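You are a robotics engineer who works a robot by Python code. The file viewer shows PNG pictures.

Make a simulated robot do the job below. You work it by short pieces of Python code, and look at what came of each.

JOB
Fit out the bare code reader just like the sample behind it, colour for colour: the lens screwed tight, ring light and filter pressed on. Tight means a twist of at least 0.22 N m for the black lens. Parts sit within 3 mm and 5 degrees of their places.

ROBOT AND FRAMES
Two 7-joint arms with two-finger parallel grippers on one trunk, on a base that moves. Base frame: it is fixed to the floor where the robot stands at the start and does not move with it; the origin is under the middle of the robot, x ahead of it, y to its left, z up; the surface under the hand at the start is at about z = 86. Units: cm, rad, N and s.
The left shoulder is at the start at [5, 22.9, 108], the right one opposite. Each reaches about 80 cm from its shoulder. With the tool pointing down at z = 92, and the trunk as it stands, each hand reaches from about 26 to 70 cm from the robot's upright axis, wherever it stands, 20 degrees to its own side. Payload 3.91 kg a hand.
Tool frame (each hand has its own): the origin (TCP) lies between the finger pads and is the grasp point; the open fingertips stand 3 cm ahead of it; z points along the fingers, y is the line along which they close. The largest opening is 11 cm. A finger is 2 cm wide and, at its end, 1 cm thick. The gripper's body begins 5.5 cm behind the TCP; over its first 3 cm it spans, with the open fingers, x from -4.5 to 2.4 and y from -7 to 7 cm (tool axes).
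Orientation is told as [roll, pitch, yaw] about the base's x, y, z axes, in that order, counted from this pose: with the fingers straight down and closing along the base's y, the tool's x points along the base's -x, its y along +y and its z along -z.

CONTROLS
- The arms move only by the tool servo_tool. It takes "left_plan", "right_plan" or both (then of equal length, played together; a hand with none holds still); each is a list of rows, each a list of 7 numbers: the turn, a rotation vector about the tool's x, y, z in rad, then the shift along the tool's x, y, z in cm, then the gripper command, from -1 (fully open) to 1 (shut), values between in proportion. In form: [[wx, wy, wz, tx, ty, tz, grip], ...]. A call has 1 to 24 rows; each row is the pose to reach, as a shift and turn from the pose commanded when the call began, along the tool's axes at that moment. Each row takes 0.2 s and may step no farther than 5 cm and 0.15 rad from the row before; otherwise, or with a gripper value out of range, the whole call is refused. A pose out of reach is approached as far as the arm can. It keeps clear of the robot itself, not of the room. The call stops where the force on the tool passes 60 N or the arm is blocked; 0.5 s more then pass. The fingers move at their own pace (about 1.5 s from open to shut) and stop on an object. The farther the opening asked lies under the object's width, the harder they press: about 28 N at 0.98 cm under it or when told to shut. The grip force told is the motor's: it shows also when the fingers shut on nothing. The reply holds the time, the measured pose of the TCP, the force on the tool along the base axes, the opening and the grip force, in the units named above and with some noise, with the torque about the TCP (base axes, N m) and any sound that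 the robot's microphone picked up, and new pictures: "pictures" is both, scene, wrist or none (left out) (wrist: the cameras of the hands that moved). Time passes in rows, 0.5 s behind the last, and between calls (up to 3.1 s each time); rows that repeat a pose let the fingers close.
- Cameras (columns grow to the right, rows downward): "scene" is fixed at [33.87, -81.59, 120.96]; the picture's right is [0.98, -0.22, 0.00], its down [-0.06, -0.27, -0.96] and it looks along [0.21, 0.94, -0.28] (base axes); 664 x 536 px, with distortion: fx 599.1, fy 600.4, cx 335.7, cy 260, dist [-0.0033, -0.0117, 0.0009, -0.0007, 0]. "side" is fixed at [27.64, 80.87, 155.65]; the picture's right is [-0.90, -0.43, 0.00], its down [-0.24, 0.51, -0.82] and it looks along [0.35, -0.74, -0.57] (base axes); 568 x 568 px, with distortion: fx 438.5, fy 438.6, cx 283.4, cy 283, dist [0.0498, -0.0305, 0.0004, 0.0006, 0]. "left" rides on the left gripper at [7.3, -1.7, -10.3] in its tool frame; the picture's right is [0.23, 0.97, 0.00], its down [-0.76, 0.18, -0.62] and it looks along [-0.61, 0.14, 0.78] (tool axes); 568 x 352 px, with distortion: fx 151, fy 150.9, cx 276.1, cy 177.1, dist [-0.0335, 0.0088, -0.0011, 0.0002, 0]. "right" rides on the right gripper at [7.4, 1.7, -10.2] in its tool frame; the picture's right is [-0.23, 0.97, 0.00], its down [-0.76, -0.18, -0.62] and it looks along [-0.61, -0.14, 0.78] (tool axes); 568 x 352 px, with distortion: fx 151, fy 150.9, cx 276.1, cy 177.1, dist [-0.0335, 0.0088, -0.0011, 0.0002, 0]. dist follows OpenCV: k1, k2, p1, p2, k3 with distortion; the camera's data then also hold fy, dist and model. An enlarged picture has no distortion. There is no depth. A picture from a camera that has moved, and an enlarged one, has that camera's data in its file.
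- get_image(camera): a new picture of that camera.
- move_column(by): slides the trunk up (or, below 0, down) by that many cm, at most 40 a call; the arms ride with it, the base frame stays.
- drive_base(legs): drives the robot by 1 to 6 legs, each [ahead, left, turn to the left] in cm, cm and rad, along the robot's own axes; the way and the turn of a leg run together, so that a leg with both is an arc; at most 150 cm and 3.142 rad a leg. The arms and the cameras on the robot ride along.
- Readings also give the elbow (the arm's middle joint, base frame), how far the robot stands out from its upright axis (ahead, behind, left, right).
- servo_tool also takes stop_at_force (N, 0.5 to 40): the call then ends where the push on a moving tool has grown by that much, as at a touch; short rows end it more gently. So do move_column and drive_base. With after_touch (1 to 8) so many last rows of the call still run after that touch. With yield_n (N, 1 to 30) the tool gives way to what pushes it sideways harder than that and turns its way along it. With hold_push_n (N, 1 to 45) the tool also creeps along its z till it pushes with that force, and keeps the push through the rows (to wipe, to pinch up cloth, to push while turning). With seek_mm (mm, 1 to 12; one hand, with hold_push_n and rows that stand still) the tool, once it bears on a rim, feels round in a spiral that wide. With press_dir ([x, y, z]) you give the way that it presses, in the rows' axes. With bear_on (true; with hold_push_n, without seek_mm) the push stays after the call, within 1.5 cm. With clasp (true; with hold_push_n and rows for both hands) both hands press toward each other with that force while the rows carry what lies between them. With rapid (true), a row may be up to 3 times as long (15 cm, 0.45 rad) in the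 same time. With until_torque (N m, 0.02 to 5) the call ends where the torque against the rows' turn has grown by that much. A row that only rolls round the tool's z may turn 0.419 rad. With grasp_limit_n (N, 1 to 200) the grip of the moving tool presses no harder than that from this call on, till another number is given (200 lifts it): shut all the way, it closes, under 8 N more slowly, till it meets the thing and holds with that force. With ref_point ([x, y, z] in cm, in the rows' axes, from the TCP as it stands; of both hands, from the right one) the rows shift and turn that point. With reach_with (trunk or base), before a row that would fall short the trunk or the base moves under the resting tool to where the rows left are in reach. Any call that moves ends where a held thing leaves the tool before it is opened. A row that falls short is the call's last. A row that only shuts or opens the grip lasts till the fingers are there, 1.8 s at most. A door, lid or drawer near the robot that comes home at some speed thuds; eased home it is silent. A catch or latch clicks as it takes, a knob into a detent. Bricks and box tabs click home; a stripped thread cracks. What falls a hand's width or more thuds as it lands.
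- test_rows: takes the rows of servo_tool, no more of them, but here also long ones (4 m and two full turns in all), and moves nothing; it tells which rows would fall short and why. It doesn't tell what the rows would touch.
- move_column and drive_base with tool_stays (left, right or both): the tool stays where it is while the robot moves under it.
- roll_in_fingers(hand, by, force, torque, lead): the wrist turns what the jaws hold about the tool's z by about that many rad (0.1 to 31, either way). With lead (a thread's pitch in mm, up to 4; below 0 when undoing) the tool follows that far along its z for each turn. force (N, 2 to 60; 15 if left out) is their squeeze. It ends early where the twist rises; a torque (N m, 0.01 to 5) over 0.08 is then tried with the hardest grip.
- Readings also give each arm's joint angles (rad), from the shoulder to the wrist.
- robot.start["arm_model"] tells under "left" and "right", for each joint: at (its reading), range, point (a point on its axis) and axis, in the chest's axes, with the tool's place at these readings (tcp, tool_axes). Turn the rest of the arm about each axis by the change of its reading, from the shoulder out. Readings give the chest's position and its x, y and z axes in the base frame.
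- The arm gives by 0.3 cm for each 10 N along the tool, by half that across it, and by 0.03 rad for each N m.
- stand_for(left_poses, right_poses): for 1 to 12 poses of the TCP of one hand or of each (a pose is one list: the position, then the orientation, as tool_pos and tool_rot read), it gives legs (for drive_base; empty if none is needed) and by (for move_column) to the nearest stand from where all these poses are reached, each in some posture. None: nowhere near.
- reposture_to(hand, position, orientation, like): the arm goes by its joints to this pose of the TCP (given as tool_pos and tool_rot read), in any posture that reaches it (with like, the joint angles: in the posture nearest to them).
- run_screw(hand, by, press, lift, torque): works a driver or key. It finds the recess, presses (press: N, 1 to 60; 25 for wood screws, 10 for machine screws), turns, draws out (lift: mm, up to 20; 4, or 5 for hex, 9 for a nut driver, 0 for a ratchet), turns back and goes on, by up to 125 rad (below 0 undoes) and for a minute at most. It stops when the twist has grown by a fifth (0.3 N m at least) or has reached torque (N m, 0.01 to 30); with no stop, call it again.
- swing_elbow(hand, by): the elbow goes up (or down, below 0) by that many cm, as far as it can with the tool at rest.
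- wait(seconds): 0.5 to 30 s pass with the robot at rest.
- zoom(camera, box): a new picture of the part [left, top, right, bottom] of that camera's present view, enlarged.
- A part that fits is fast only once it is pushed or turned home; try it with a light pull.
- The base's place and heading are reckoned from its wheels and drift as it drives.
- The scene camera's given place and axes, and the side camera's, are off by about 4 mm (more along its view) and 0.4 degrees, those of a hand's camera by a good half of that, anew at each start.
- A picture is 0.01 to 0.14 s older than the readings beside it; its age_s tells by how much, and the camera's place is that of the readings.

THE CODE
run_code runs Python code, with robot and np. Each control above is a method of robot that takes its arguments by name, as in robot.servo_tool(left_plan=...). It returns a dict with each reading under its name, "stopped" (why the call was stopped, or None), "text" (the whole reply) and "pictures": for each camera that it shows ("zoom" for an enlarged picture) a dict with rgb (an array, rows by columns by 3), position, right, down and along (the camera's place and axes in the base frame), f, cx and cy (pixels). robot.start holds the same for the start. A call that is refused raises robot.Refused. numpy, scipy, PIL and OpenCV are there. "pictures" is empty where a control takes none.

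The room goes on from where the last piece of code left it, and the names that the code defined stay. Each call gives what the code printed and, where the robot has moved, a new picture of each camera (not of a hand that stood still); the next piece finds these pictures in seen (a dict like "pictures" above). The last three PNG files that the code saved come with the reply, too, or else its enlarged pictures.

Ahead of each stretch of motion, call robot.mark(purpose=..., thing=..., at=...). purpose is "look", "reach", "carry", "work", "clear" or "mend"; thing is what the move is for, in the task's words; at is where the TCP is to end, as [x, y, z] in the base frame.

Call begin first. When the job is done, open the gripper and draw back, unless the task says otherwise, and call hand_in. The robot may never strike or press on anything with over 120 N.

Request:
begin()

```text
The code runs in /workdir/runs/start0.
t: 0.0
left_tool_pos: [39.12, 14.12, 121.99]
left_tool_rot: [0.001, 0.0, 0.001]
left_ft_force: [-0.2, 0.7, -0.3]
left_wrist_torque: [0.03, 0.02, -0.03]
left_width: 11.0
left_gripper_force: 0.0
left_joint angles: [2.33, 0.529, -1.559, 1.45, -0.922, 2.011, -2.065]
left_elbow: [25.41, 36.87, 127.08]
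right_tool_pos: [38.02, -16.82, 116.56]
right_tool_rot: [0.0, -0.001, 0.0]
right_ft_force: [-0.8, 0.2, -0.4]
right_wrist_torque: [0.0, -0.02, 0.0]
right_width: 11.02
right_gripper_force: 0.0
right_joint angles: [2.135, 0.681, -1.395, 1.691, -1.025, 2.011, -1.965]
right_elbow: [26.37, -41.05, 121.71]
trunk travel left (down, up): [-30.0, 20.3]
robot x, y, heading: [0.08, 0.07, 0.001]
stands out: [43.8, 29.5, 43.0, 47.5]
chest position: [0.08, 0.03, 108.04]
chest axes: [[1.0, 0.0, 0.0], [0.0, 1.0, 0.0], [0.0, 0.0, 1.0]]
at 0 s; pictures: scene, right, left, side
```

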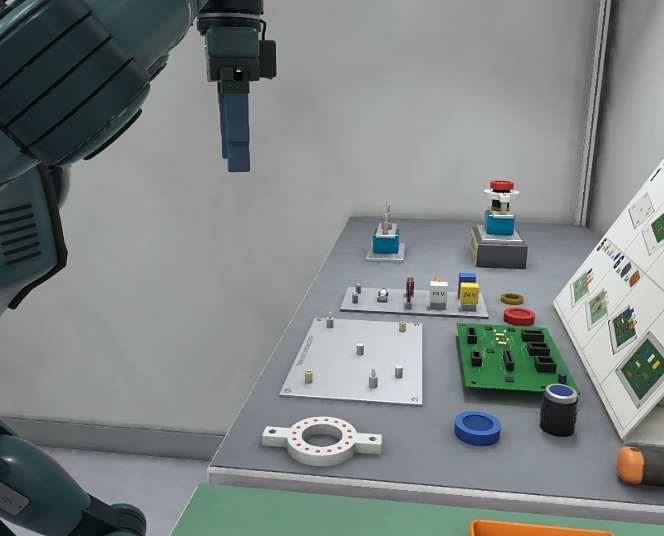

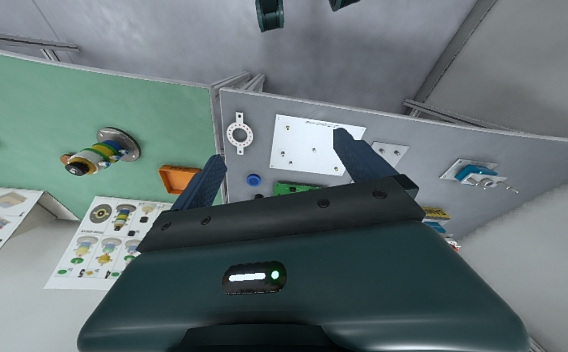

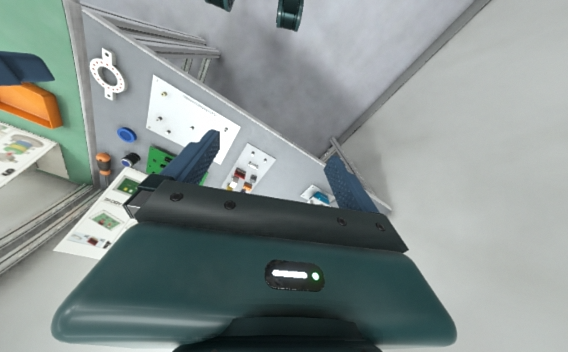

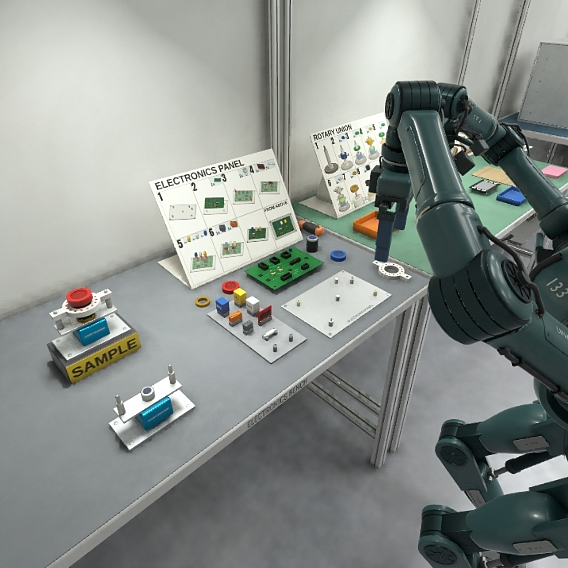

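```python
from PIL import Image
def sv(p,name):
    Image.fromarray(p['rgb']).save(name)
def Z(cam,box,name=None):
    r=robot.zoom(camera=cam,box=box)
    p=r['pictures']['zoom']
    if name: sv(p,name)
    return p
a=Z('side',[35,265,155,385],'a.png')
b=Z('side',[95,345,215,465],'b.png')
c=Z('scene',[440,165,560,285],'c.png')
print({k:(v if k!='rgb' else v.shape) for k,v in a.items()})
print(robot.start.keys())
print(robot.start['arm_model'])
```

```text
{'position': array([ 27.64,  80.87, 155.65]), 'right': array([-0.9044, -0.4267,  0.    ]), 'down': array([-0.2426,  0.5142, -0.8227]), 'along': array([ 0.351 , -0.744 , -0.5685]), 'f': 2087.8, 'cx': 1172.4, 'cy': 85.4, 'age_s': 0.125, 'rgb': (568, 568, 3)}
dict_keys(['stopped', 'text', 't', 'left_tool_pos', 'left_tool_rot', 'left_ft_force', 'left_wrist_torque', 'left_width', 'left_gripper_force', 'left_joint angles', 'left_elbow', 'right_tool_pos', 'right_tool_rot', 'right_ft_force', 'right_wrist_torque', 'right_width', 'right_gripper_force', 'right_joint angles', 'right_elbow', 'trunk travel left (down, up)', 'robot x, y, heading', 'stands out', 'chest position', 'chest axes', 'pictures', 'arm_model'])
{'left': {'at': [2.32967, 0.52883, -1.55771, 1.45054, -0.92171, 2.00992, -2.06525], 'range': [[-1.15192, 2.96706], [-0.40143, 2.56563], [-2.56563, 2.56563], [0.03491, 2.51327], [-2.86234, 2.86234], [-2.00713, 2.00713], [-3.00197, 3.00197]], 'point': [[5.0, 16.46, 0.0], [5.0, 22.9, 0.0], [10.83, 27.59, 5.52], [25.14, 36.81, 19.13], [30.42, 30.37, 24.31], [39.18, 14.12, 32.98], [39.18, 14.12, 27.48]], 'axis': [[0.0, -1.0, 0.0], [-0.6881, 0.0, 0.7256], [-0.6265, -0.5045, -0.5941], [0.6928, -0.0113, -0.7211], [-0.4296, 0.7966, -0.4252], [0.8802, 0.4747, 0.0], [0.0, 0.0001, 1.0]], 'slides': [False, False, False, False, False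, False, False], 'tcp': [39.18, 14.12, 13.98], 'tool_axes': [[-1.0, -0.0001, 0.0], [-0.0001, 1.0, -0.0001], [0.0, -0.0001, -1.0]]}, 'right': {'at': [2.13454, 0.68033, -1.39522, 1.69122, -1.02486, 2.00992, -1.96559], 'range': [[-1.15192, 2.96706], [-0.40143, 2.56563], [-2.56563, 2.56563], [0.03491, 2.51327], [-2.86234, 2.86234], [-2.00713, 2.00713], [-3.00197, 3.00197]], 'point': [[5.0, -16.46, 0.0], [5.0, -22.9, 0.0], [11.11, -28.75, 3.86], [26.23, -40.87, 13.83], [30.98, -33.91, 18.86], [38.08, -16.87, 27.53], [38.08, -16.87, 22.03]], 'axis': [[0.0, -1.0, 0.0], [0.5344, 0.0, -0.8453], [0.6571, -0.629, 0.4154], [-0.619, -0.1358, 0.7736], [0.3481, 0.8355, 0.4252], [-0.9231, 0.3846, 0.0], [0.0, 0.0001, -1.0]], 'slides': [False, False, False, False, False, False, False], 'tcp': [38.08, -16.87, 8.53], 'tool_axes': [[-1.0, 0.0, 0.0], [0.0, 1.0, 0.0001], [0.0, 0.0001, -1.0]]}}
at 0 s; pictures: a.png, b.png, c.png
```

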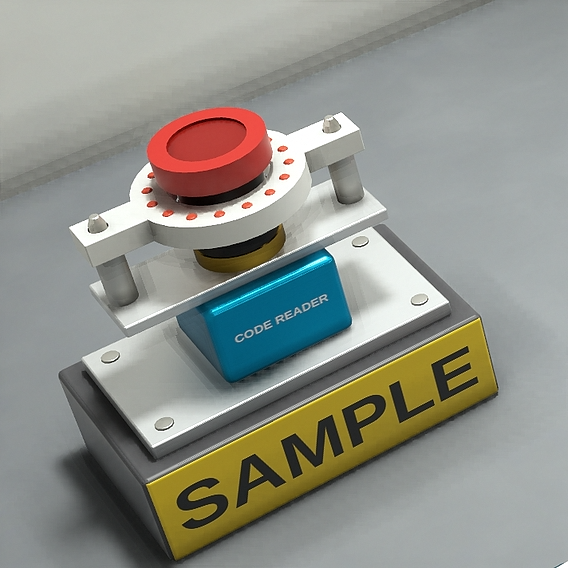

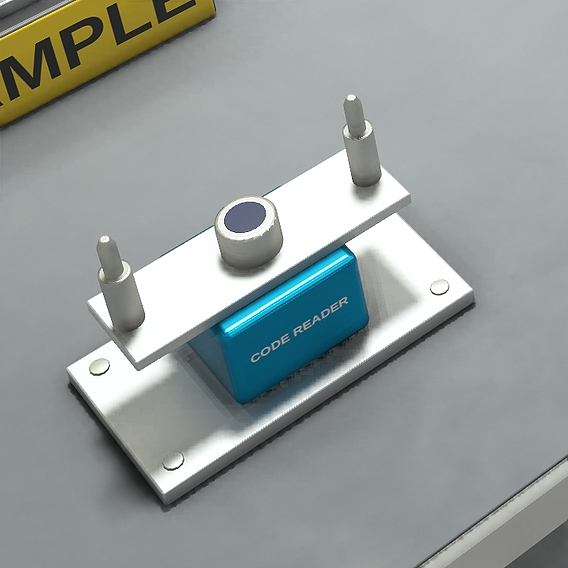

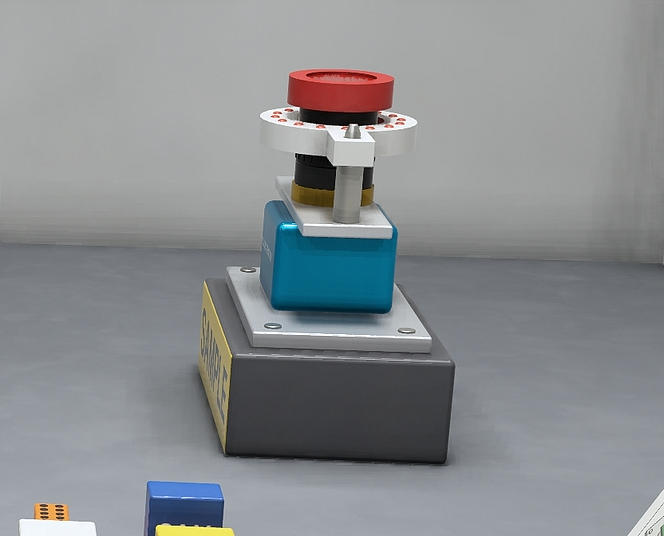

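```python
a=Z('scene',[440,360,600,480],'a.png')
b=Z('scene',[250,380,400,490],'b.png')
c=Z('scene',[450,260,560,350],'c.png')
```

```text
at 0 s; pictures: a.png, b.png, c.png
```

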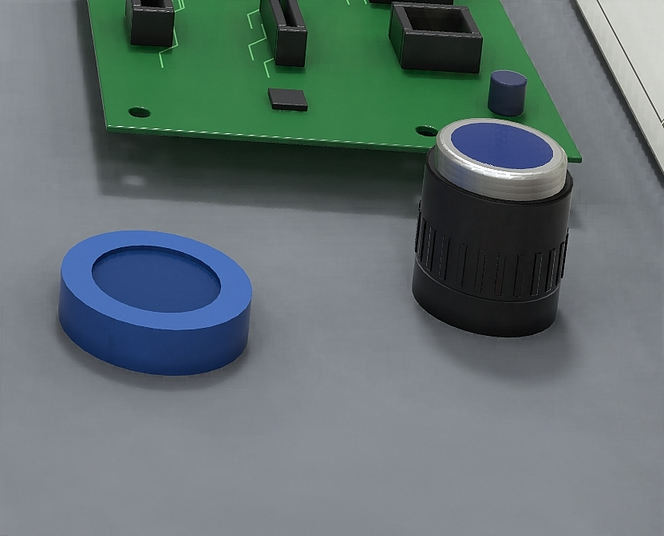

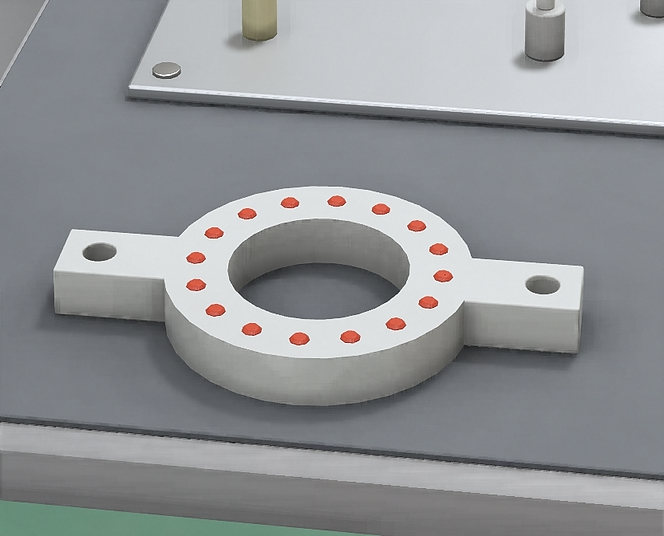

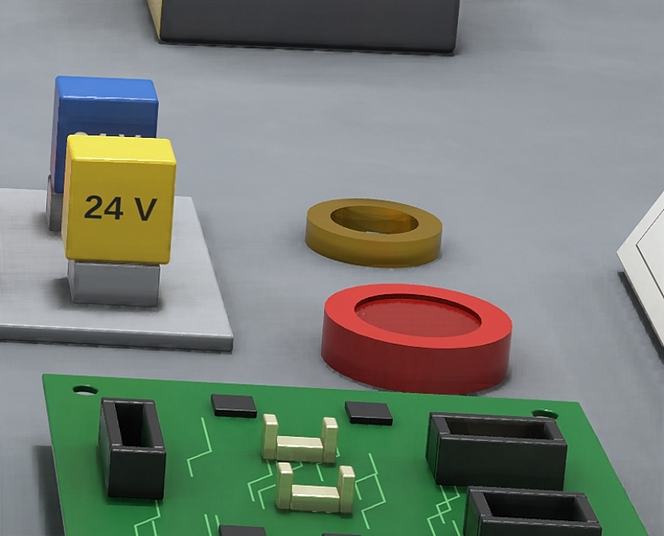

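```python
a=Z('side',[180,255,275,350],'a.png')
b=Z('side',[290,205,420,335],'b.png')
c=Z('scene',[465,170,535,240],'c.png')
```

```text
at 0 s; pictures: a.png, b.png, c.png
```

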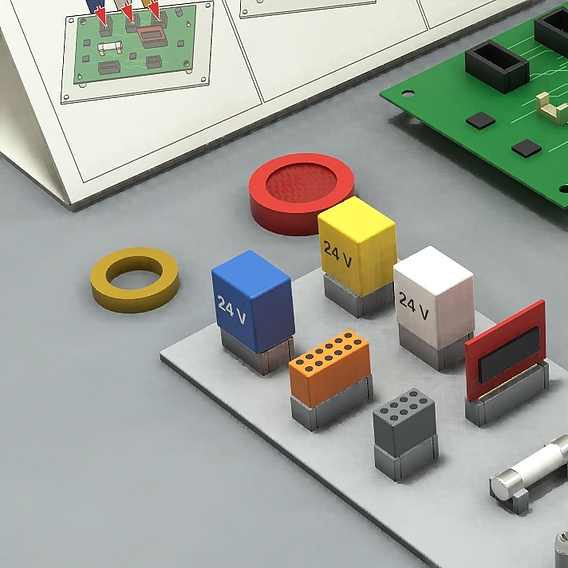

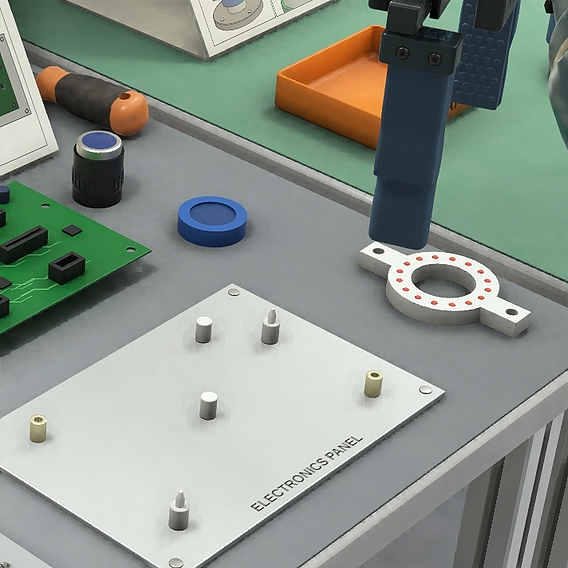

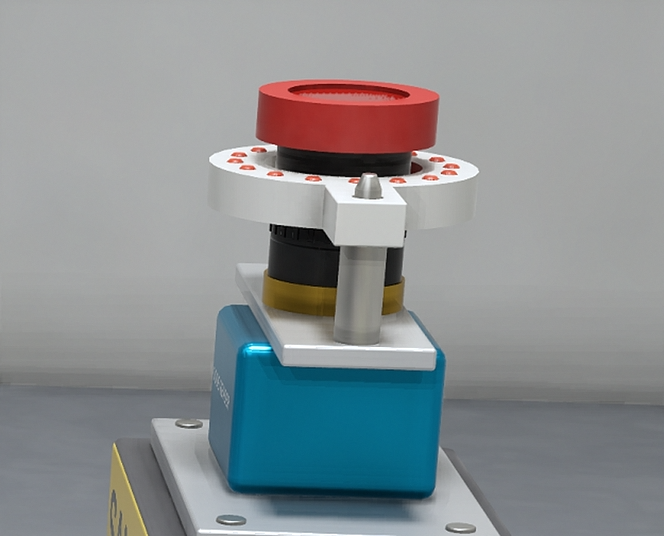

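```python
ZS={}
ZS['sc_reader']=Z('scene',[345,195,425,275],'a.png')
ZS['sd_reader']=Z('side',[100,355,200,455],'b.png')
ZS['sd_sample']=Z('side',[45,280,135,370],'c.png')
for k,p in ZS.items(): print(k,{a:(b if a!='rgb' else b.shape) for a,b in p.items()})
```

```text
sc_reader {'position': array([ 33.87, -81.59, 120.96]), 'right': array([ 0.9757, -0.219 ,  0.    ]), 'down': array([-0.0604, -0.2691, -0.9612]), 'along': array([ 0.2105,  0.9379, -0.2758]), 'f': 4024.1, 'cx': 0.6, 'cy': 435.6, 'age_s': 0.119, 'rgb': (536, 664, 3)}
sd_reader {'position': array([ 27.64,  80.87, 155.65]), 'right': array([-0.9044, -0.4267,  0.    ]), 'down': array([-0.2426,  0.5142, -0.8227]), 'along': array([ 0.351 , -0.744 , -0.5685]), 'f': 2510.7, 'cx': 1041.7, 'cy': -408.5, 'age_s': 0.125, 'rgb': (568, 568, 3)}
sd_sample {'position': array([ 27.64,  80.87, 155.65]), 'right': array([-0.9044, -0.4267,  0.    ]), 'down': array([-0.2426,  0.5142, -0.8227]), 'along': array([ 0.351 , -0.744 , -0.5685]), 'f': 2786.2, 'cx': 1501.6, 'cy': 19.0, 'age_s': 0.125, 'rgb': (568, 568, 3)}
at 0 s; pictures: a.png, b.png, c.png
```

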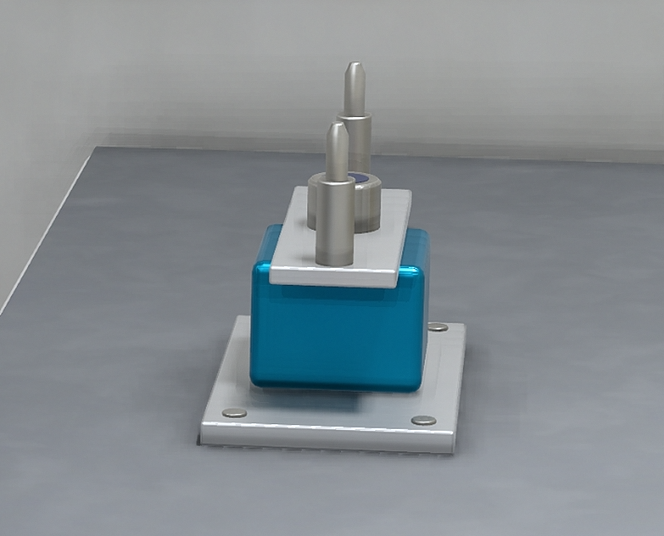

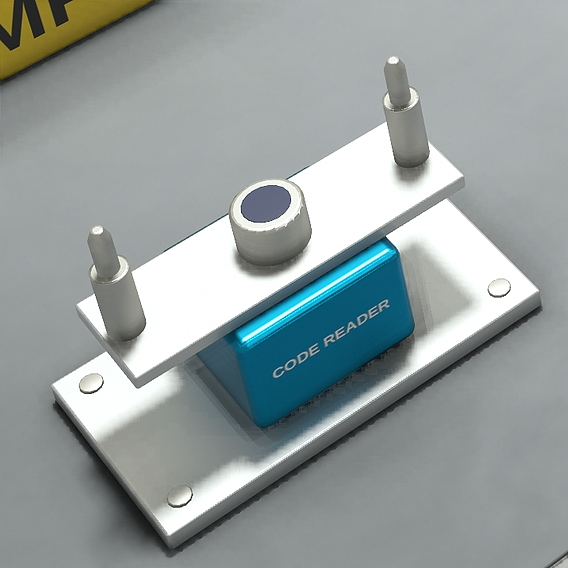

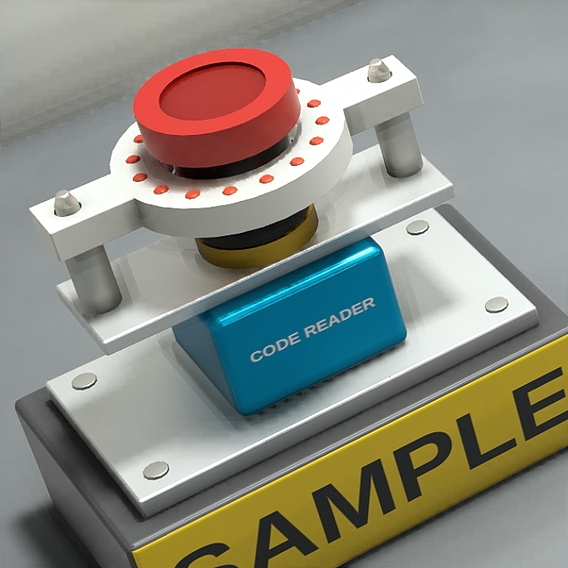

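```python
def ray(p,u,v):
    d=np.array(p['along'])+np.array(p['right'])*(u-p['cx'])/p['f']+np.array(p['down'])*(v-p['cy'])/p['f']
    return np.array(p['position'],float), d/np.linalg.norm(d)
def tri(*rays):
    A=np.zeros((3,3));b=np.zeros(3)
    for o,d in rays:
        M=np.eye(3)-np.outer(d,d);A+=M;b+=M@o
    x=np.linalg.solve(A,b)
    return x,[np.linalg.norm(np.cross(x-o,d)) for o,d in rays]
def onz(p,u,v,z):
    o,d=ray(p,u,v); return o+d*(z-o[2])/d[2]
def proj(p,X):
    X=np.array(X,float)-p['position']
    z=X@p['along']; return np.array([p['cx']+p['f']*(X@p['right'])/z,p['cy']+p['f']*(X@p['down'])/z]).T
np.set_printoptions(precision=3,suppress=True)
sc=ZS['sc_reader'];sd=ZS['sd_reader']
for n,a,b in [('pin near scene',(337,123),(393,60)),('pin far',(355,63),(97,230)),('boss',(344,178),(266,202)),('rivet -x -y',(234,412),(499,287)),('rivet +x+y',(437,326),(91,383))]:
    print(n,tri(ray(sc,*a),ray(sd,*b)))
ZS['sc_ring']=Z('scene',[255,385,390,494],'a.png')
ZS['sd_ring']=Z('side',[365,243,420,298],'b.png')
ZS['sc_lens']=Z('scene',[515,375,600,444],'c.png')
```

```text
pin near scene (array([71.598, 36.713, 95.974]), [np.float64(0.5046399843163079), np.float64(0.504639984316361)])
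pin far (array([75.26 , 46.399, 95.969]), [np.float64(0.5432004132822246), np.float64(0.5432004132822402)])
boss (array([73.44 , 41.519, 93.129]), [np.float64(0.5535606121570588), np.float64(0.5535606121570764)])
rivet -x -y (array([68.538, 36.984, 86.673]), [np.float64(0.527643854211051), np.float64(0.5276438542110571)])
rivet +x+y (array([78.36 , 46.085, 86.697]), [np.float64(0.5393427253818469), np.float64(0.5393427253818532)])
at 0 s; pictures: a.png, b.png, c.png
```

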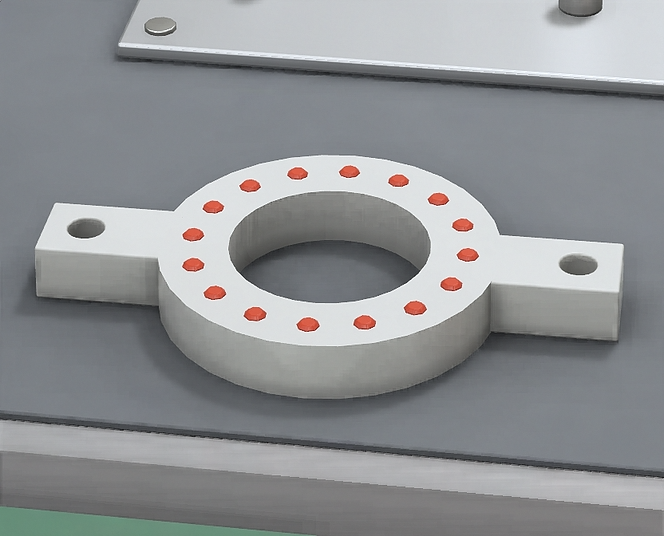

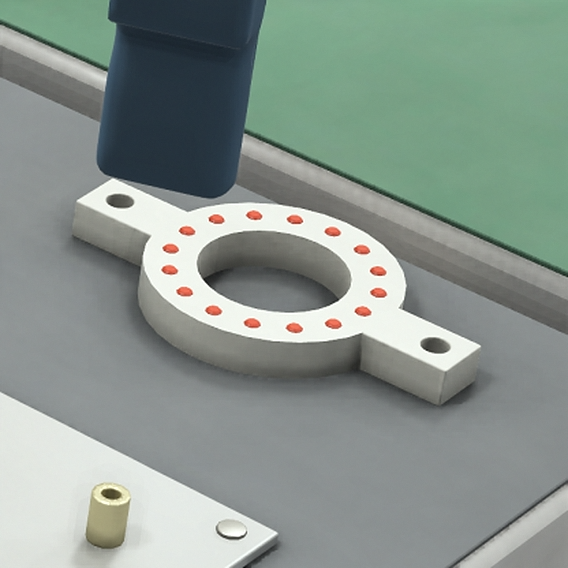

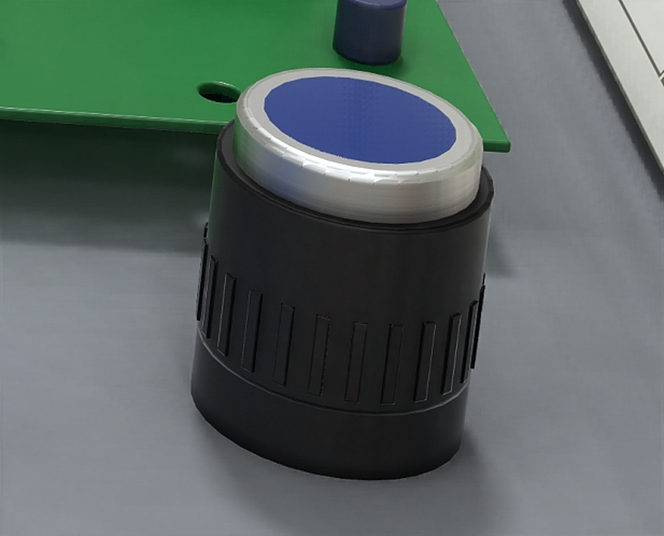

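```python
ZS['sd_lens']=Z('side',[285,215,355,285],'a.png')
ZS['sd_sp']=Z('side',[185,265,245,325],'b.png')
ZS['sc_sp']=Z('scene',[480,275,560,340],'c.png')
```

```text
at 0 s; pictures: a.png, b.png, c.png
```

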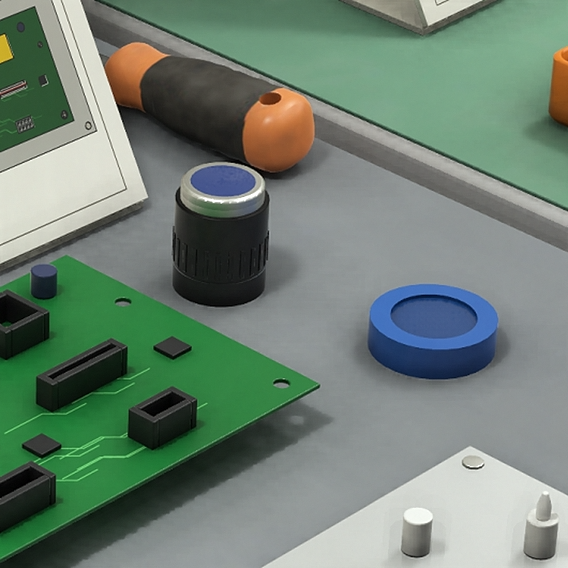

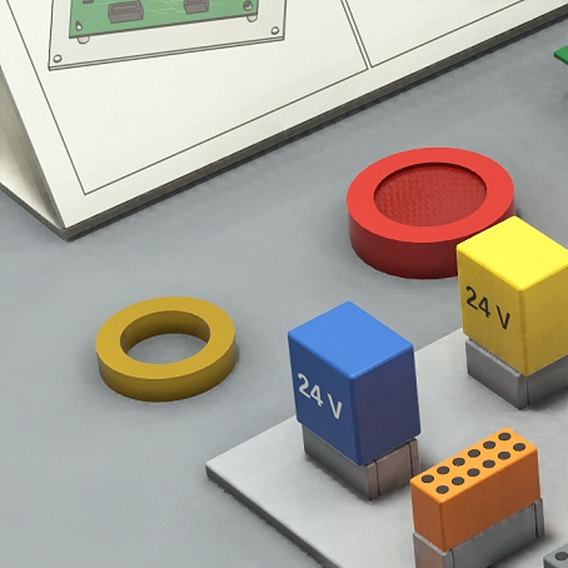

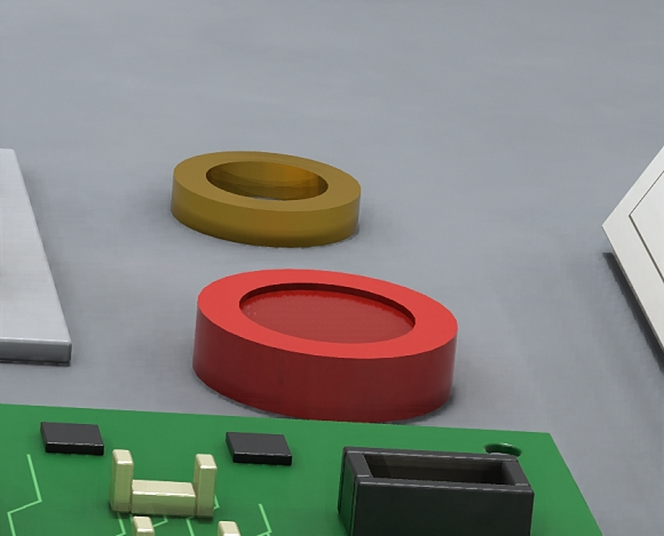

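```python
P={}
for n,ka,a,kb,b in [('spacer','sc_sp',(267,180),'sd_sp',(166,337)),('filter','sc_sp',(327,313),'sd_sp',(431,194)),('lens','sc_lens',(360,119),'sd_lens',(223,180)),
  ('ring hole -x','sc_ring',(86,228),'sd_ring',(435,345)),('ring hole +x','sc_ring',(578,264),'sd_ring',(120,201)),('ring c','sc_ring',(330,246),'sd_ring',(274,271)),('rivet','sc_ring',(160,25),'sd_ring',(231,528))]:
    P[n],e=tri(ray(ZS[ka],*a),ray(ZS[kb],*b)); print(n,P[n],np.round(e,2))
def diam(p,X,w): 
    return w*((np.array(X)-p['position'])@p['along'])/p['f']
print('spacer OD',diam(ZS['sd_sp'],P['spacer'],140),'ID',diam(ZS['sd_sp'],P['spacer'],90))
print('filter OD',diam(ZS['sd_sp'],P['filter'],168))
print('lens OD',diam(ZS['sd_lens'],P['lens'],94),diam(ZS['sd_lens'],P['lens'],85))
print('boss',diam(ZS['sc_reader'],[73.44,41.5,93],73),'pin',diam(ZS['sc_reader'],[71.6,36.7,93],22),diam(ZS['sc_reader'],[71.6,36.7,93],39))
print('ring OD',diam(ZS['sc_ring'],P['ring c'],342),'ID',diam(ZS['sc_ring'],P['ring c'],202),'hole',diam(ZS['sc_ring'],P['ring c'],39))
print(np.linalg.norm(P['ring hole -x']-P['ring hole +x']))
print(robot.start['text'])
```

```text
spacer [85.416  7.173 86.565] [0.42 0.42]
filter [82.016 -1.307 87.041] [0.39 0.39]
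lens [ 70.187 -30.733  90.22 ] [0.3 0.3]
ring hole -x [ 39.759 -26.775  86.913] [0.29 0.29]
ring hole +x [ 49.497 -30.262  86.906] [0.28 0.28]
ring c [ 44.629 -28.532  86.912] [0.28 0.28]
rivet [ 42.765 -17.015  86.218] [0.33 0.33]
spacer OD 3.8503909639849043 ID 2.475251333990296
filter OD 4.816227929807971
lens OD 3.5674263765933145 3.2258642767067207
boss 2.3852658661564075 pin 0.6921174742178375 1.2269355224770755
ring OD 7.132193192703366 ID 4.212581944228304 hole 0.8133202763609101
10.343219442500926
t: 0.0
left_tool_pos: [39.12, 14.12, 121.99]
left_tool_rot: [0.001, 0.0, 0.001]
left_ft_force: [-0.2, 0.7, -0.3]
left_wrist_torque: [0.03, 0.02, -0.03]
left_width: 11.0
left_gripper_force: 0.0
left_joint angles: [2.33, 0.529, -1.559, 1.45, -0.922, 2.011, -2.065]
left_elbow: [25.41, 36.87, 127.08]
right_tool_pos: [38.02, -16.82, 116.56]
right_tool_rot: [0.0, -0.001, 0.0]
right_ft_force: [-0.8, 0.2, -0.4]
right_wrist_torque: [0.0, -0.02, 0.0]
right_width: 11.02
right_gripper_force: 0.0
right_joint angles: [2.135, 0.681, -1.395, 1.691, -1.025, 2.011, -1.965]
right_elbow: [26.37, -41.05, 121.71]
trunk travel left (down, up): [-30.0, 20.3]
robot x, y, heading: [0.08, 0.07, 0.001]
stands out: [43.8, 29.5, 43.0, 47.5]
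chest position: [0.08, 0.03, 108.04]
chest axes: [[1.0, 0.0, 0.0], [0.0, 1.0, 0.0], [0.0, 0.0, 1.0]]
at 0 s; pictures: none, as the robot has not moved
```

```python
import cv2
S0=robot.start['pictures']
def und(p,u,v):
    if 'dist' in p:
        K=np.array([[p['f'],0,p['cx']],[0,p.get('fy',p['f']),p['cy']],[0,0,1]])
        q=cv2.undistortPoints(np.array([[[u,v]]],float),K,np.array(p['dist'],float))[0,0]
        return p['cx']+p['f']*q[0],p['cy']+p['f']*q[1]
    return u,v
print({k:v for k,v in S0['right'].items() if k!='rgb'})
th=np.radians(-20.2);U=np.array([np.cos(th),np.sin(th),0]);V=np.array([-np.sin(th),np.cos(th),0])
for n,c,uv in [('corner near','scene',(209,466)),('corner far','scene',(350,217)),('back far','scene',(585,226)),('board L','scene',(553,302)),('board R','scene',(624,440)),('edge','side',(427,286)),('edge2','side',(46,567)),('green','scene',(199,484)),('green2','scene',(171,535))]:
    X=onz(S0[c],*und(S0[c],*uv),85.9); print(n,X,X@U,X@V)
for n,c,uv in [('leg','side',(378,468))]:
    X=onz(S0[c],*und(S0[c],*uv),0); print(n,X,X@U,X@V)
for k in P: print(k,P[k]@U,P[k]@V)
a=Z('side',[330,300,568,568],'a.png')
b=Z('scene',[0,100,330,536],'b.png')
c=Z('right',[150,0,450,200],'c.png')
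```

```text
{'position': array([ 30.75, -15.11, 126.79]), 'right': array([0.225, 0.974, 0.001]), 'down': array([ 0.762, -0.176,  0.623]), 'along': array([ 0.607, -0.139, -0.782]), 'f': 151.0, 'cx': 276.1, 'cy': 177.1, 'fy': 150.9, 'dist': array([-0.034,  0.009, -0.001,  0.   ,  0.   ]), 'model': 'radial', 'age_s': 0.134}
corner near [ 32.918 -29.94   85.9  ] 41.23205506040431 -16.73224882789676
corner far [74.213 79.688 85.9  ] 42.13196893119396 100.41236692835473
back far [132.289  55.066  85.9  ] 105.13808730864191 97.3583829817514
board L [91.178  4.227 85.9  ] 84.10998971342899 35.450887582851664
board R [ 75.072 -34.912  85.9  ] 82.50928180646206 -6.842434794465383
edge [ 34.3  -25.99  85.9 ] 41.164974076131905 -12.547771420758533
edge2 [70.969 68.663 85.9  ] 42.895021934305355 88.9455019808869
green [ 31.961 -32.533  85.9  ] 41.22847765971909 -19.495986498616716
green2 [ 29.689 -38.759  85.9  ] 41.24680974954295 -26.123521855938566
leg [ 37.311 -25.015   0.   ] 43.65372554798591 -10.592900546212762
spacer 77.68520217423263 36.22621093032539
filter 77.42305436345603 27.09320027567788
lens 76.48200577032897 -4.607176718581164
ring hole -x 46.55890191249384 -11.399724989076756
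ring hole +x 56.90172864248829 -11.309917750343503
ring c 51.73616370226786 -11.366786157786883
rivet 46.00976434328513 -1.2015157888108832
at 0 s; pictures: a.png, b.png, c.png
```

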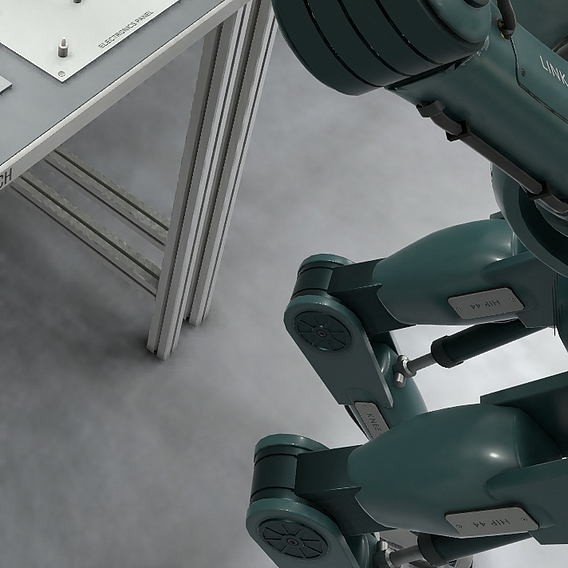

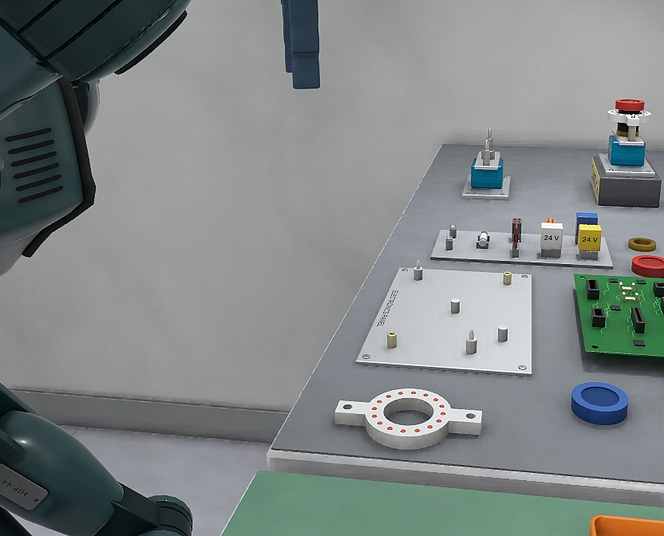

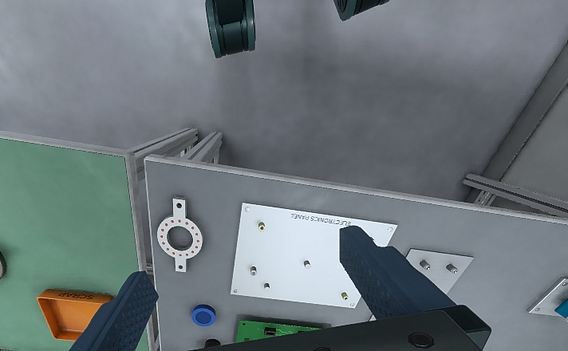

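```python
def B(u,v,z=0): return U*u+V*v+np.array([0,0,z])
def uv(X): return np.array([X@U,X@V,X[2]])
def ortho(p,u0,u1,v0,v1,z,s=12,grid=5):
    # picture: up=+u, left=+v
    vs=np.arange(v1,v0,-1/s);us=np.arange(u1,u0,-1/s)
    VV,UU=np.meshgrid(vs,us)
    X=UU[...,None]*U+VV[...,None]*V+np.array([0,0,z])
    q=proj(p,X.reshape(-1,3)).reshape(X.shape[0],X.shape[1],2).astype(np.float32)
    im=cv2.remap(np.ascontiguousarray(p['rgb']),q[...,0],q[...,1],cv2.INTER_CUBIC)
    if grid:
        for u in np.arange(np.ceil(u0/grid)*grid,u1,grid):
            y=int((u1-u)*s);cv2.line(im,(0,y),(im.shape[1],y),(255,0,255),1);cv2.putText(im,'%g'%u,(2,y-2),0,0.4,(255,255,0))
        for v in np.arange(np.ceil(v0/grid)*grid,v1,grid):
            x=int((v1-v)*s);cv2.line(im,(x,0),(x,im.shape[0]),(255,0,255),1);cv2.putText(im,'%g'%v,(x+2,12),0,0.4,(255,255,0))
    return im
a=Z('side',[170,170,370,370])
Image.fromarray(ortho(a,50,92,-18,48,86,s=16)).save('a.png')
for n,c,q,z in [('wall foot','scene',(10,437),0),('wall foot','scene',(205,460),0)]:
    X=onz(S0[c],*und(S0[c],*q),z); print(n,X,uv(X))
for n,a_,b_ in [('board L bottom',(553,302),(190,289)),('board R bottom',(624,440),(303,240)),('knee R',(130,520),(463,440))]:
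    print(n,uv(tri(ray(S0['scene'],*und(S0['scene'],*a_)),ray(S0['side'],*und(S0['side'],*b_)))[0]),tri(ray(S0['scene'],*und(S0['scene'],*a_)),ray(S0['side'],*und(S0['side'],*b_))))
r=np.radians
poses=[[85.4,7.2,89,0,0,r(-20)],[82,-1.3,89,0,0,r(-20)],[70.2,-30.7,90,0,0,r(-110)],[44.6,-28.5,89,0,0,r(160)],[73.4,41.5,95,0,0,r(-110)],[73.4,41.5,106,0,0,r(-110)],[70.2,-30.7,102,0,0,r(-110)]]
print(robot.stand_for(right_poses=poses))
```

```text
wall foot [-39.312 129.859   0.   ] [-81.734 108.297   0.   ]
wall foot [ 29.334 100.322   0.   ] [ -7.111 104.28    0.   ]
board L bottom [84.446 35.442 86.325] (array([91.49 ,  4.103, 86.325]), [np.float64(0.5367274971219518), np.float64(0.5367274971219448)])
board R bottom [82.605 -6.875 86.045] (array([ 75.15 , -34.975,  86.045]), [np.float64(0.16346360777365548), np.float64(0.16346360777365138)])
knee R [17.684  5.158 59.188] (array([18.377, -1.265, 59.188]), [np.float64(1.9982247157190685), np.float64(1.9982247157190625)])
{'stopped': None, 'text': 'legs: [[37.5, 30.0, 0.0]]\nby: 10.0', 'legs': [[37.5, 30.0, 0.0]], 'by': 10.0, 'pictures': {}}
at 0 s; pictures: scene, side, a.png
```

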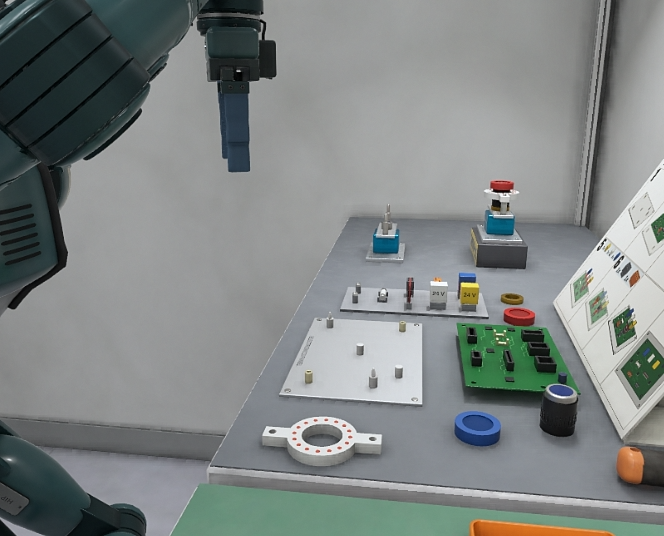

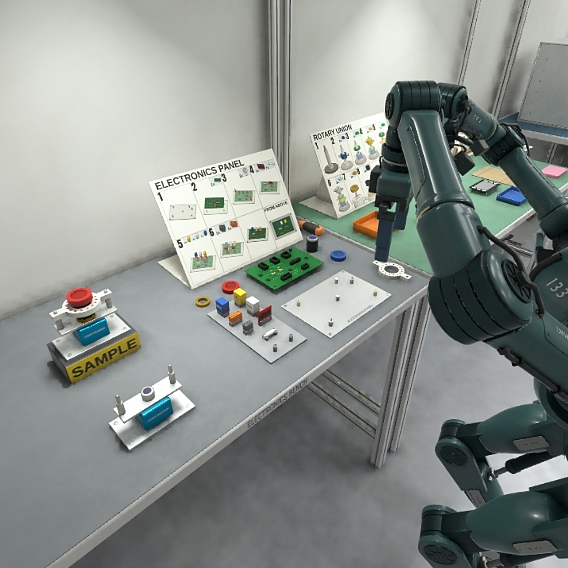

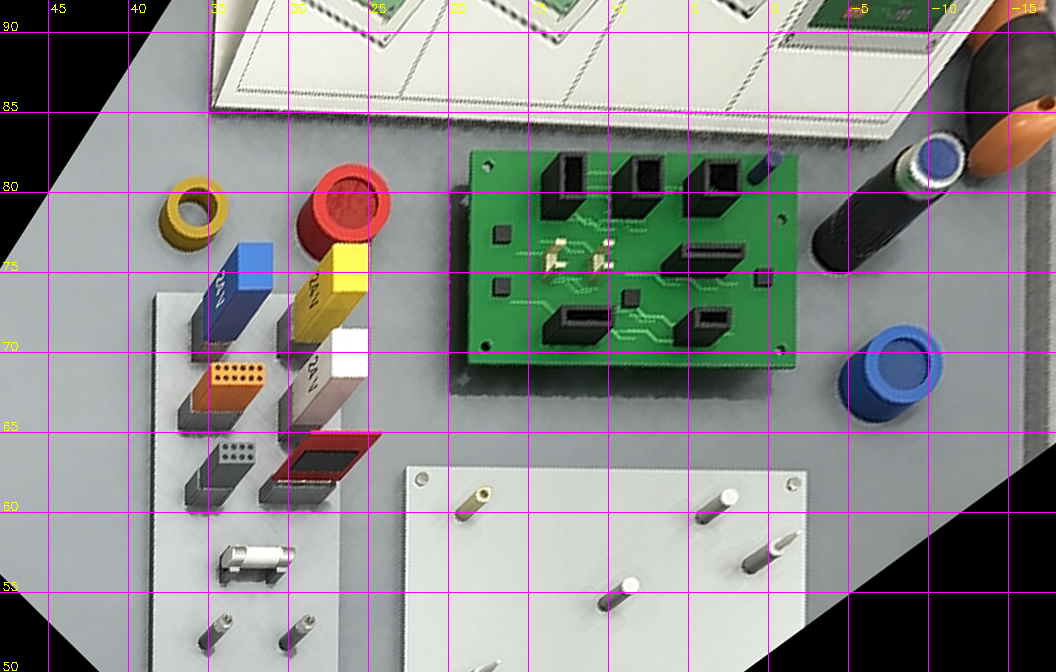

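```python
from scipy.spatial.transform import Rotation as Rot
from scipy.optimize import least_squares
AM=robot.start['arm_model']
R0=np.array([[-1,0,0],[0,1,0],[0,0,-1.]])
def Rtool(rpy): return Rot.from_euler('xyz',rpy).as_matrix()@R0
def fk(h,q):
    m=AM[h];R=np.eye(3);t=np.zeros(3);pts=[]
    for i in range(7):
        a=np.array(m['axis'][i]);a=a/np.linalg.norm(a);p=np.array(m['point'][i])
        pts.append(R@p+t)
        Ri=Rot.from_rotvec(a*(q[i]-m['at'][i])).as_matrix()
        t=R@(p-Ri@p)+t;R=R@Ri
    return R@np.array(m['tcp'])+t,R@np.array(m['tool_axes']).T,pts
def ik(h,p,R,q0,w=0.02):
    m=AM[h];lo,hi=np.array(m['range']).T
    q0=np.clip(q0,lo+1e-3,hi-1e-3)
    def f(q):
        a,b,_=fk(h,q)
        return np.r_[(a-p),20*Rot.from_matrix(b@R.T).as_rotvec(),w*(q-q0)]
    s=least_squares(f,q0,bounds=(lo,hi))
    return s.x,np.linalg.norm(s.fun[:6])
for st in [(29,33,108),(32,31,108),(32,31,114),(34,30,114)]:
    print(st);q=np.array(AM['right']['at'])
    for p in [[85.4,7.2,100,0,0,r(-20)],[85.4,7.2,89,0,0,r(-20)],[73.4,41.5,103,0,0,r(-110)],[73.4,41.5,95,0,0,r(-110)],[70.2,-30.7,100,0,0,r(-110)],[70.2,-30.7,90,0,0,r(-110)],[73.4,41.5,103,0,0,r(-110)],[44.6,-28.5,89,0,0,r(160)],[73.4,41.5,105,0,0,r(-110)],[82,-1.3,89,0,0,r(-20)]]:
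        q,e=ik('right',np.array(p[:3])-st,Rtool(p[3:]),q)
        print('  ',p[:3],q.round(2),round(e,2),(fk('right',q)[2][3]+st).round(0))
o,d=ray(S0['side'],*und(S0['side'],149,179)); X=o+d*(35.4-o@V)/(d@V);print('board top',uv(X))
a=Z('scene',[150,0,330,180],'a.png')
b=Z('side',[340,90,500,270],'b.png')
```

```text
(29, 33, 108)
   [85.4, 7.2, 100] [ 1.83  0.64 -1.65  1.2  -1.4   1.71 -2.23] 0.0 [ 59.  -7. 114.]
   [85.4, 7.2, 89] [ 1.65  0.68 -1.71  1.27 -1.48  1.5  -2.21] 0.0 [ 59.  -8. 110.]
   [73.4, 41.5, 103] [ 2.03 -0.06 -1.74  1.22 -1.07  1.56  0.01] 0.0 [ 62.  14. 121.]
   [73.4, 41.5, 95] [ 1.92 -0.05 -1.83  1.31 -1.16  1.41  0.06] 0.0 [ 63.  14. 118.]
   [70.2, -30.7, 100] [ 2.14  1.29 -1.98  0.98 -1.52  1.77 -1.56] 0.0 [ 43. -19. 113.]
   [70.2, -30.7, 90] [ 1.96  1.35 -2.05  1.07 -1.45  1.52 -1.53] 0.0 [ 42. -20. 110.]
   [73.4, 41.5, 103] [ 2.09 -0.07 -1.82  1.22 -0.99  1.51 -0.02] 0.0 [ 61.  14. 123.]
   [44.6, -28.5, 89] [ 1.71  2.21 -1.62  1.84 -1.63  1.66 -0.01] 0.0 [ 17. -16. 106.]
   [73.4, 41.5, 105] [ 1.88 -0.06 -1.46  1.18 -1.32  1.77  0.06] 0.0 [ 63.  14. 118.]
   [82, -1.3, 89] [ 1.61  0.92 -1.64  1.39 -1.54  1.54 -2.32] 0.0 [ 54. -13. 109.]
(32, 31, 108)
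   [85.4, 7.2, 100] [ 1.84  0.69 -1.64  1.38 -1.39  1.71 -2.1 ] 0.0 [ 61. -10. 114.]
   [85.4, 7.2, 89] [ 1.66  0.72 -1.71  1.44 -1.5   1.5  -2.08] 0.0 [ 61. -11. 110.]
   [73.4, 41.5, 103] [ 2.06 -0.09 -1.72  1.28 -1.05  1.54  0.1 ] 0.0 [ 64.  13. 122.]
   [73.4, 41.5, 95] [ 1.94 -0.09 -1.82  1.37 -1.15  1.39  0.15] 0.0 [ 66.  13. 119.]
   [70.2, -30.7, 100] [ 2.13  1.43 -1.85  1.22 -1.59  1.85 -1.45] 0.0 [ 43. -22. 111.]
   [70.2, -30.7, 90] [ 1.97  1.49 -1.97  1.29 -1.54  1.57 -1.43] 0.0 [ 41. -23. 109.]
   [73.4, 41.5, 103] [ 2.07 -0.09 -1.74  1.28 -1.04  1.53  0.09] 0.0 [ 64.  13. 122.]
   [44.6, -28.5, 89] [ 1.69  2.32 -1.6   1.96 -1.62  1.65 -0.02] 0.0 [ 17. -16. 106.]
   [73.4, 41.5, 105] [ 1.89 -0.09 -1.45  1.24 -1.29  1.76  0.16] 0.0 [ 66.  13. 118.]
   [82, -1.3, 89] [ 1.63  0.97 -1.65  1.57 -1.54  1.54 -2.2 ] 0.0 [ 56. -16. 109.]
(32, 31, 114)
   [85.4, 7.2, 100] [ 1.74  0.72 -1.67  1.43 -1.45  1.6  -2.08] 0.0 [ 61. -11. 118.]
   [85.4, 7.2, 89] [ 1.56  0.71 -1.75  1.42 -1.55  1.39 -2.08] 0.0 [ 62. -11. 113.]
   [73.4, 41.5, 103] [ 1.92 -0.08 -1.74  1.35 -1.18  1.47  0.16] 0.0 [ 66.  12. 124.]
   [73.4, 41.5, 95] [ 1.8  -0.09 -1.84  1.39 -1.29  1.33  0.19] 0.0 [ 67.  13. 120.]
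   [70.2, -30.7, 100] [ 1.94  1.48 -1.81  1.28 -1.58  1.7  -1.43] 0.0 [ 41. -23. 115.]
   [70.2, -30.7, 90] [ 1.75  1.48 -1.94  1.28 -1.5   1.39 -1.43] 0.0 [ 42. -23. 114.]
   [73.4, 41.5, 103] [ 1.94 -0.08 -1.76  1.35 -1.16  1.45  0.15] 0.0 [ 66.  13. 125.]
   [44.6, -28.5, 89] [ 1.51  2.3  -1.75  1.94 -1.62  1.35 -0.01] 0.0 [ 18. -16. 115.]
   [73.4, 41.5, 105] [ 1.82 -0.07 -1.54  1.33 -1.33  1.64  0.19] 0.0 [ 67.  12. 122.]
   [82, -1.3, 89] [ 1.58  0.96 -1.77  1.55 -1.56  1.38 -2.2 ] 0.0 [ 56. -16. 114.]
(34, 30, 114)
   [85.4, 7.2, 100] [ 1.74  0.75 -1.67  1.54 -1.44  1.6  -2.01] 0.0 [ 63. -13. 118.]
   [85.4, 7.2, 89] [ 1.56  0.74 -1.75  1.53 -1.57  1.39 -2.  ] 0.0 [ 63. -12. 113.]
   [73.4, 41.5, 103] [ 1.93 -0.1  -1.72  1.4  -1.18  1.46  0.22] 0.0 [ 68.  12. 125.]
   [73.4, 41.5, 95] [ 1.81 -0.11 -1.83  1.43 -1.29  1.32  0.26] 0.0 [ 69.  13. 121.]
   [70.2, -30.7, 100] [ 1.91  1.56 -1.75  1.4  -1.59  1.73 -1.39] 0.0 [ 41. -24. 114.]
   [70.2, -30.7, 90] [ 1.74  1.56 -1.91  1.4  -1.54  1.41 -1.39] 0.0 [ 41. -24. 114.]
   [73.4, 41.5, 103] [ 1.93 -0.1  -1.72  1.4  -1.18  1.46  0.22] 0.0 [ 68.  12. 125.]
   [44.6, -28.5, 89] [ 1.49  2.37 -1.75  1.99 -1.62  1.33 -0.03] 0.0 [ 18. -16. 115.]
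   [73.4, 41.5, 105] [ 1.83 -0.09 -1.54  1.38 -1.32  1.63  0.26] 0.0 [ 69.  12. 122.]
   [82, -1.3, 89] [ 1.6   0.99 -1.79  1.66 -1.57  1.37 -2.13] 0.0 [ 58. -18. 114.]
board top [ 96.754  35.4   114.353]
at 0 s; pictures: a.png, b.png
```

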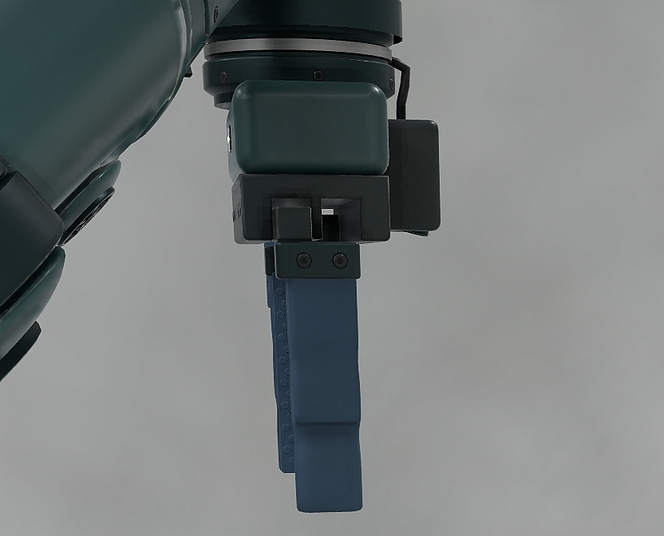

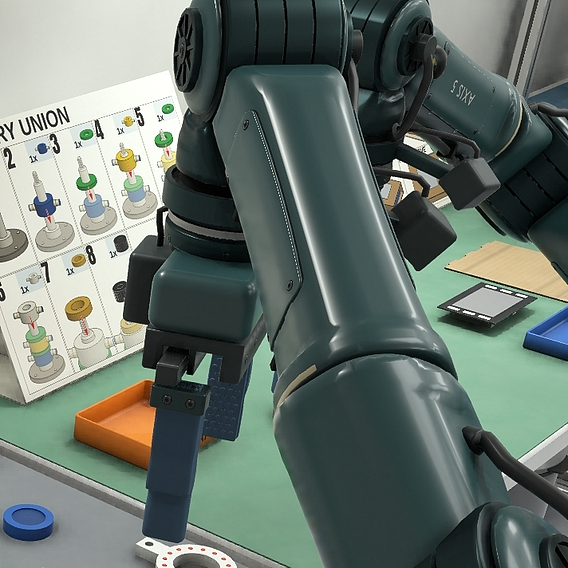

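```python
robot.mark(purpose="reach",thing="yellow spacer ring",at=[85.4,7.2,89])
res=robot.drive_base(legs=[[30,32,0]])
print(res['text'])
```

```text
t: 3.7
left_tool_pos: [68.33, 47.69, 122.0]
left_tool_rot: [0.001, -0.001, 0.01]
left_ft_force: [0.1, 1.3, -1.0]
left_wrist_torque: [-0.02, 0.02, 0.0]
left_width: 11.0
left_gripper_force: 0.0
left_joint angles: [2.33, 0.529, -1.559, 1.45, -0.922, 2.011, -2.065]
left_elbow: [54.27, 70.18, 126.89]
right_tool_pos: [67.67, 16.67, 116.51]
right_tool_rot: [0.001, -0.001, 0.011]
right_ft_force: [-0.6, 0.0, 0.2]
right_wrist_torque: [-0.02, 0.0, 0.04]
right_width: 11.02
right_gripper_force: 0.1
right_joint angles: [2.135, 0.681, -1.395, 1.691, -1.025, 2.011, -1.965]
right_elbow: [56.12, -7.4, 121.63]
trunk travel left (down, up): [-30.0, 20.3]
robot x, y, heading: [29.55, 33.58, 0.011]
stands out: [43.8, 29.5, 43.1, 47.5]
chest position: [29.35, 33.04, 107.96]
chest axes: [[0.9999, 0.01, -0.0002], [-0.01, 0.9999, -0.0002], [0.0002, 0.0002, 1.0]]
at 4 s; pictures: scene, right, left, side
```

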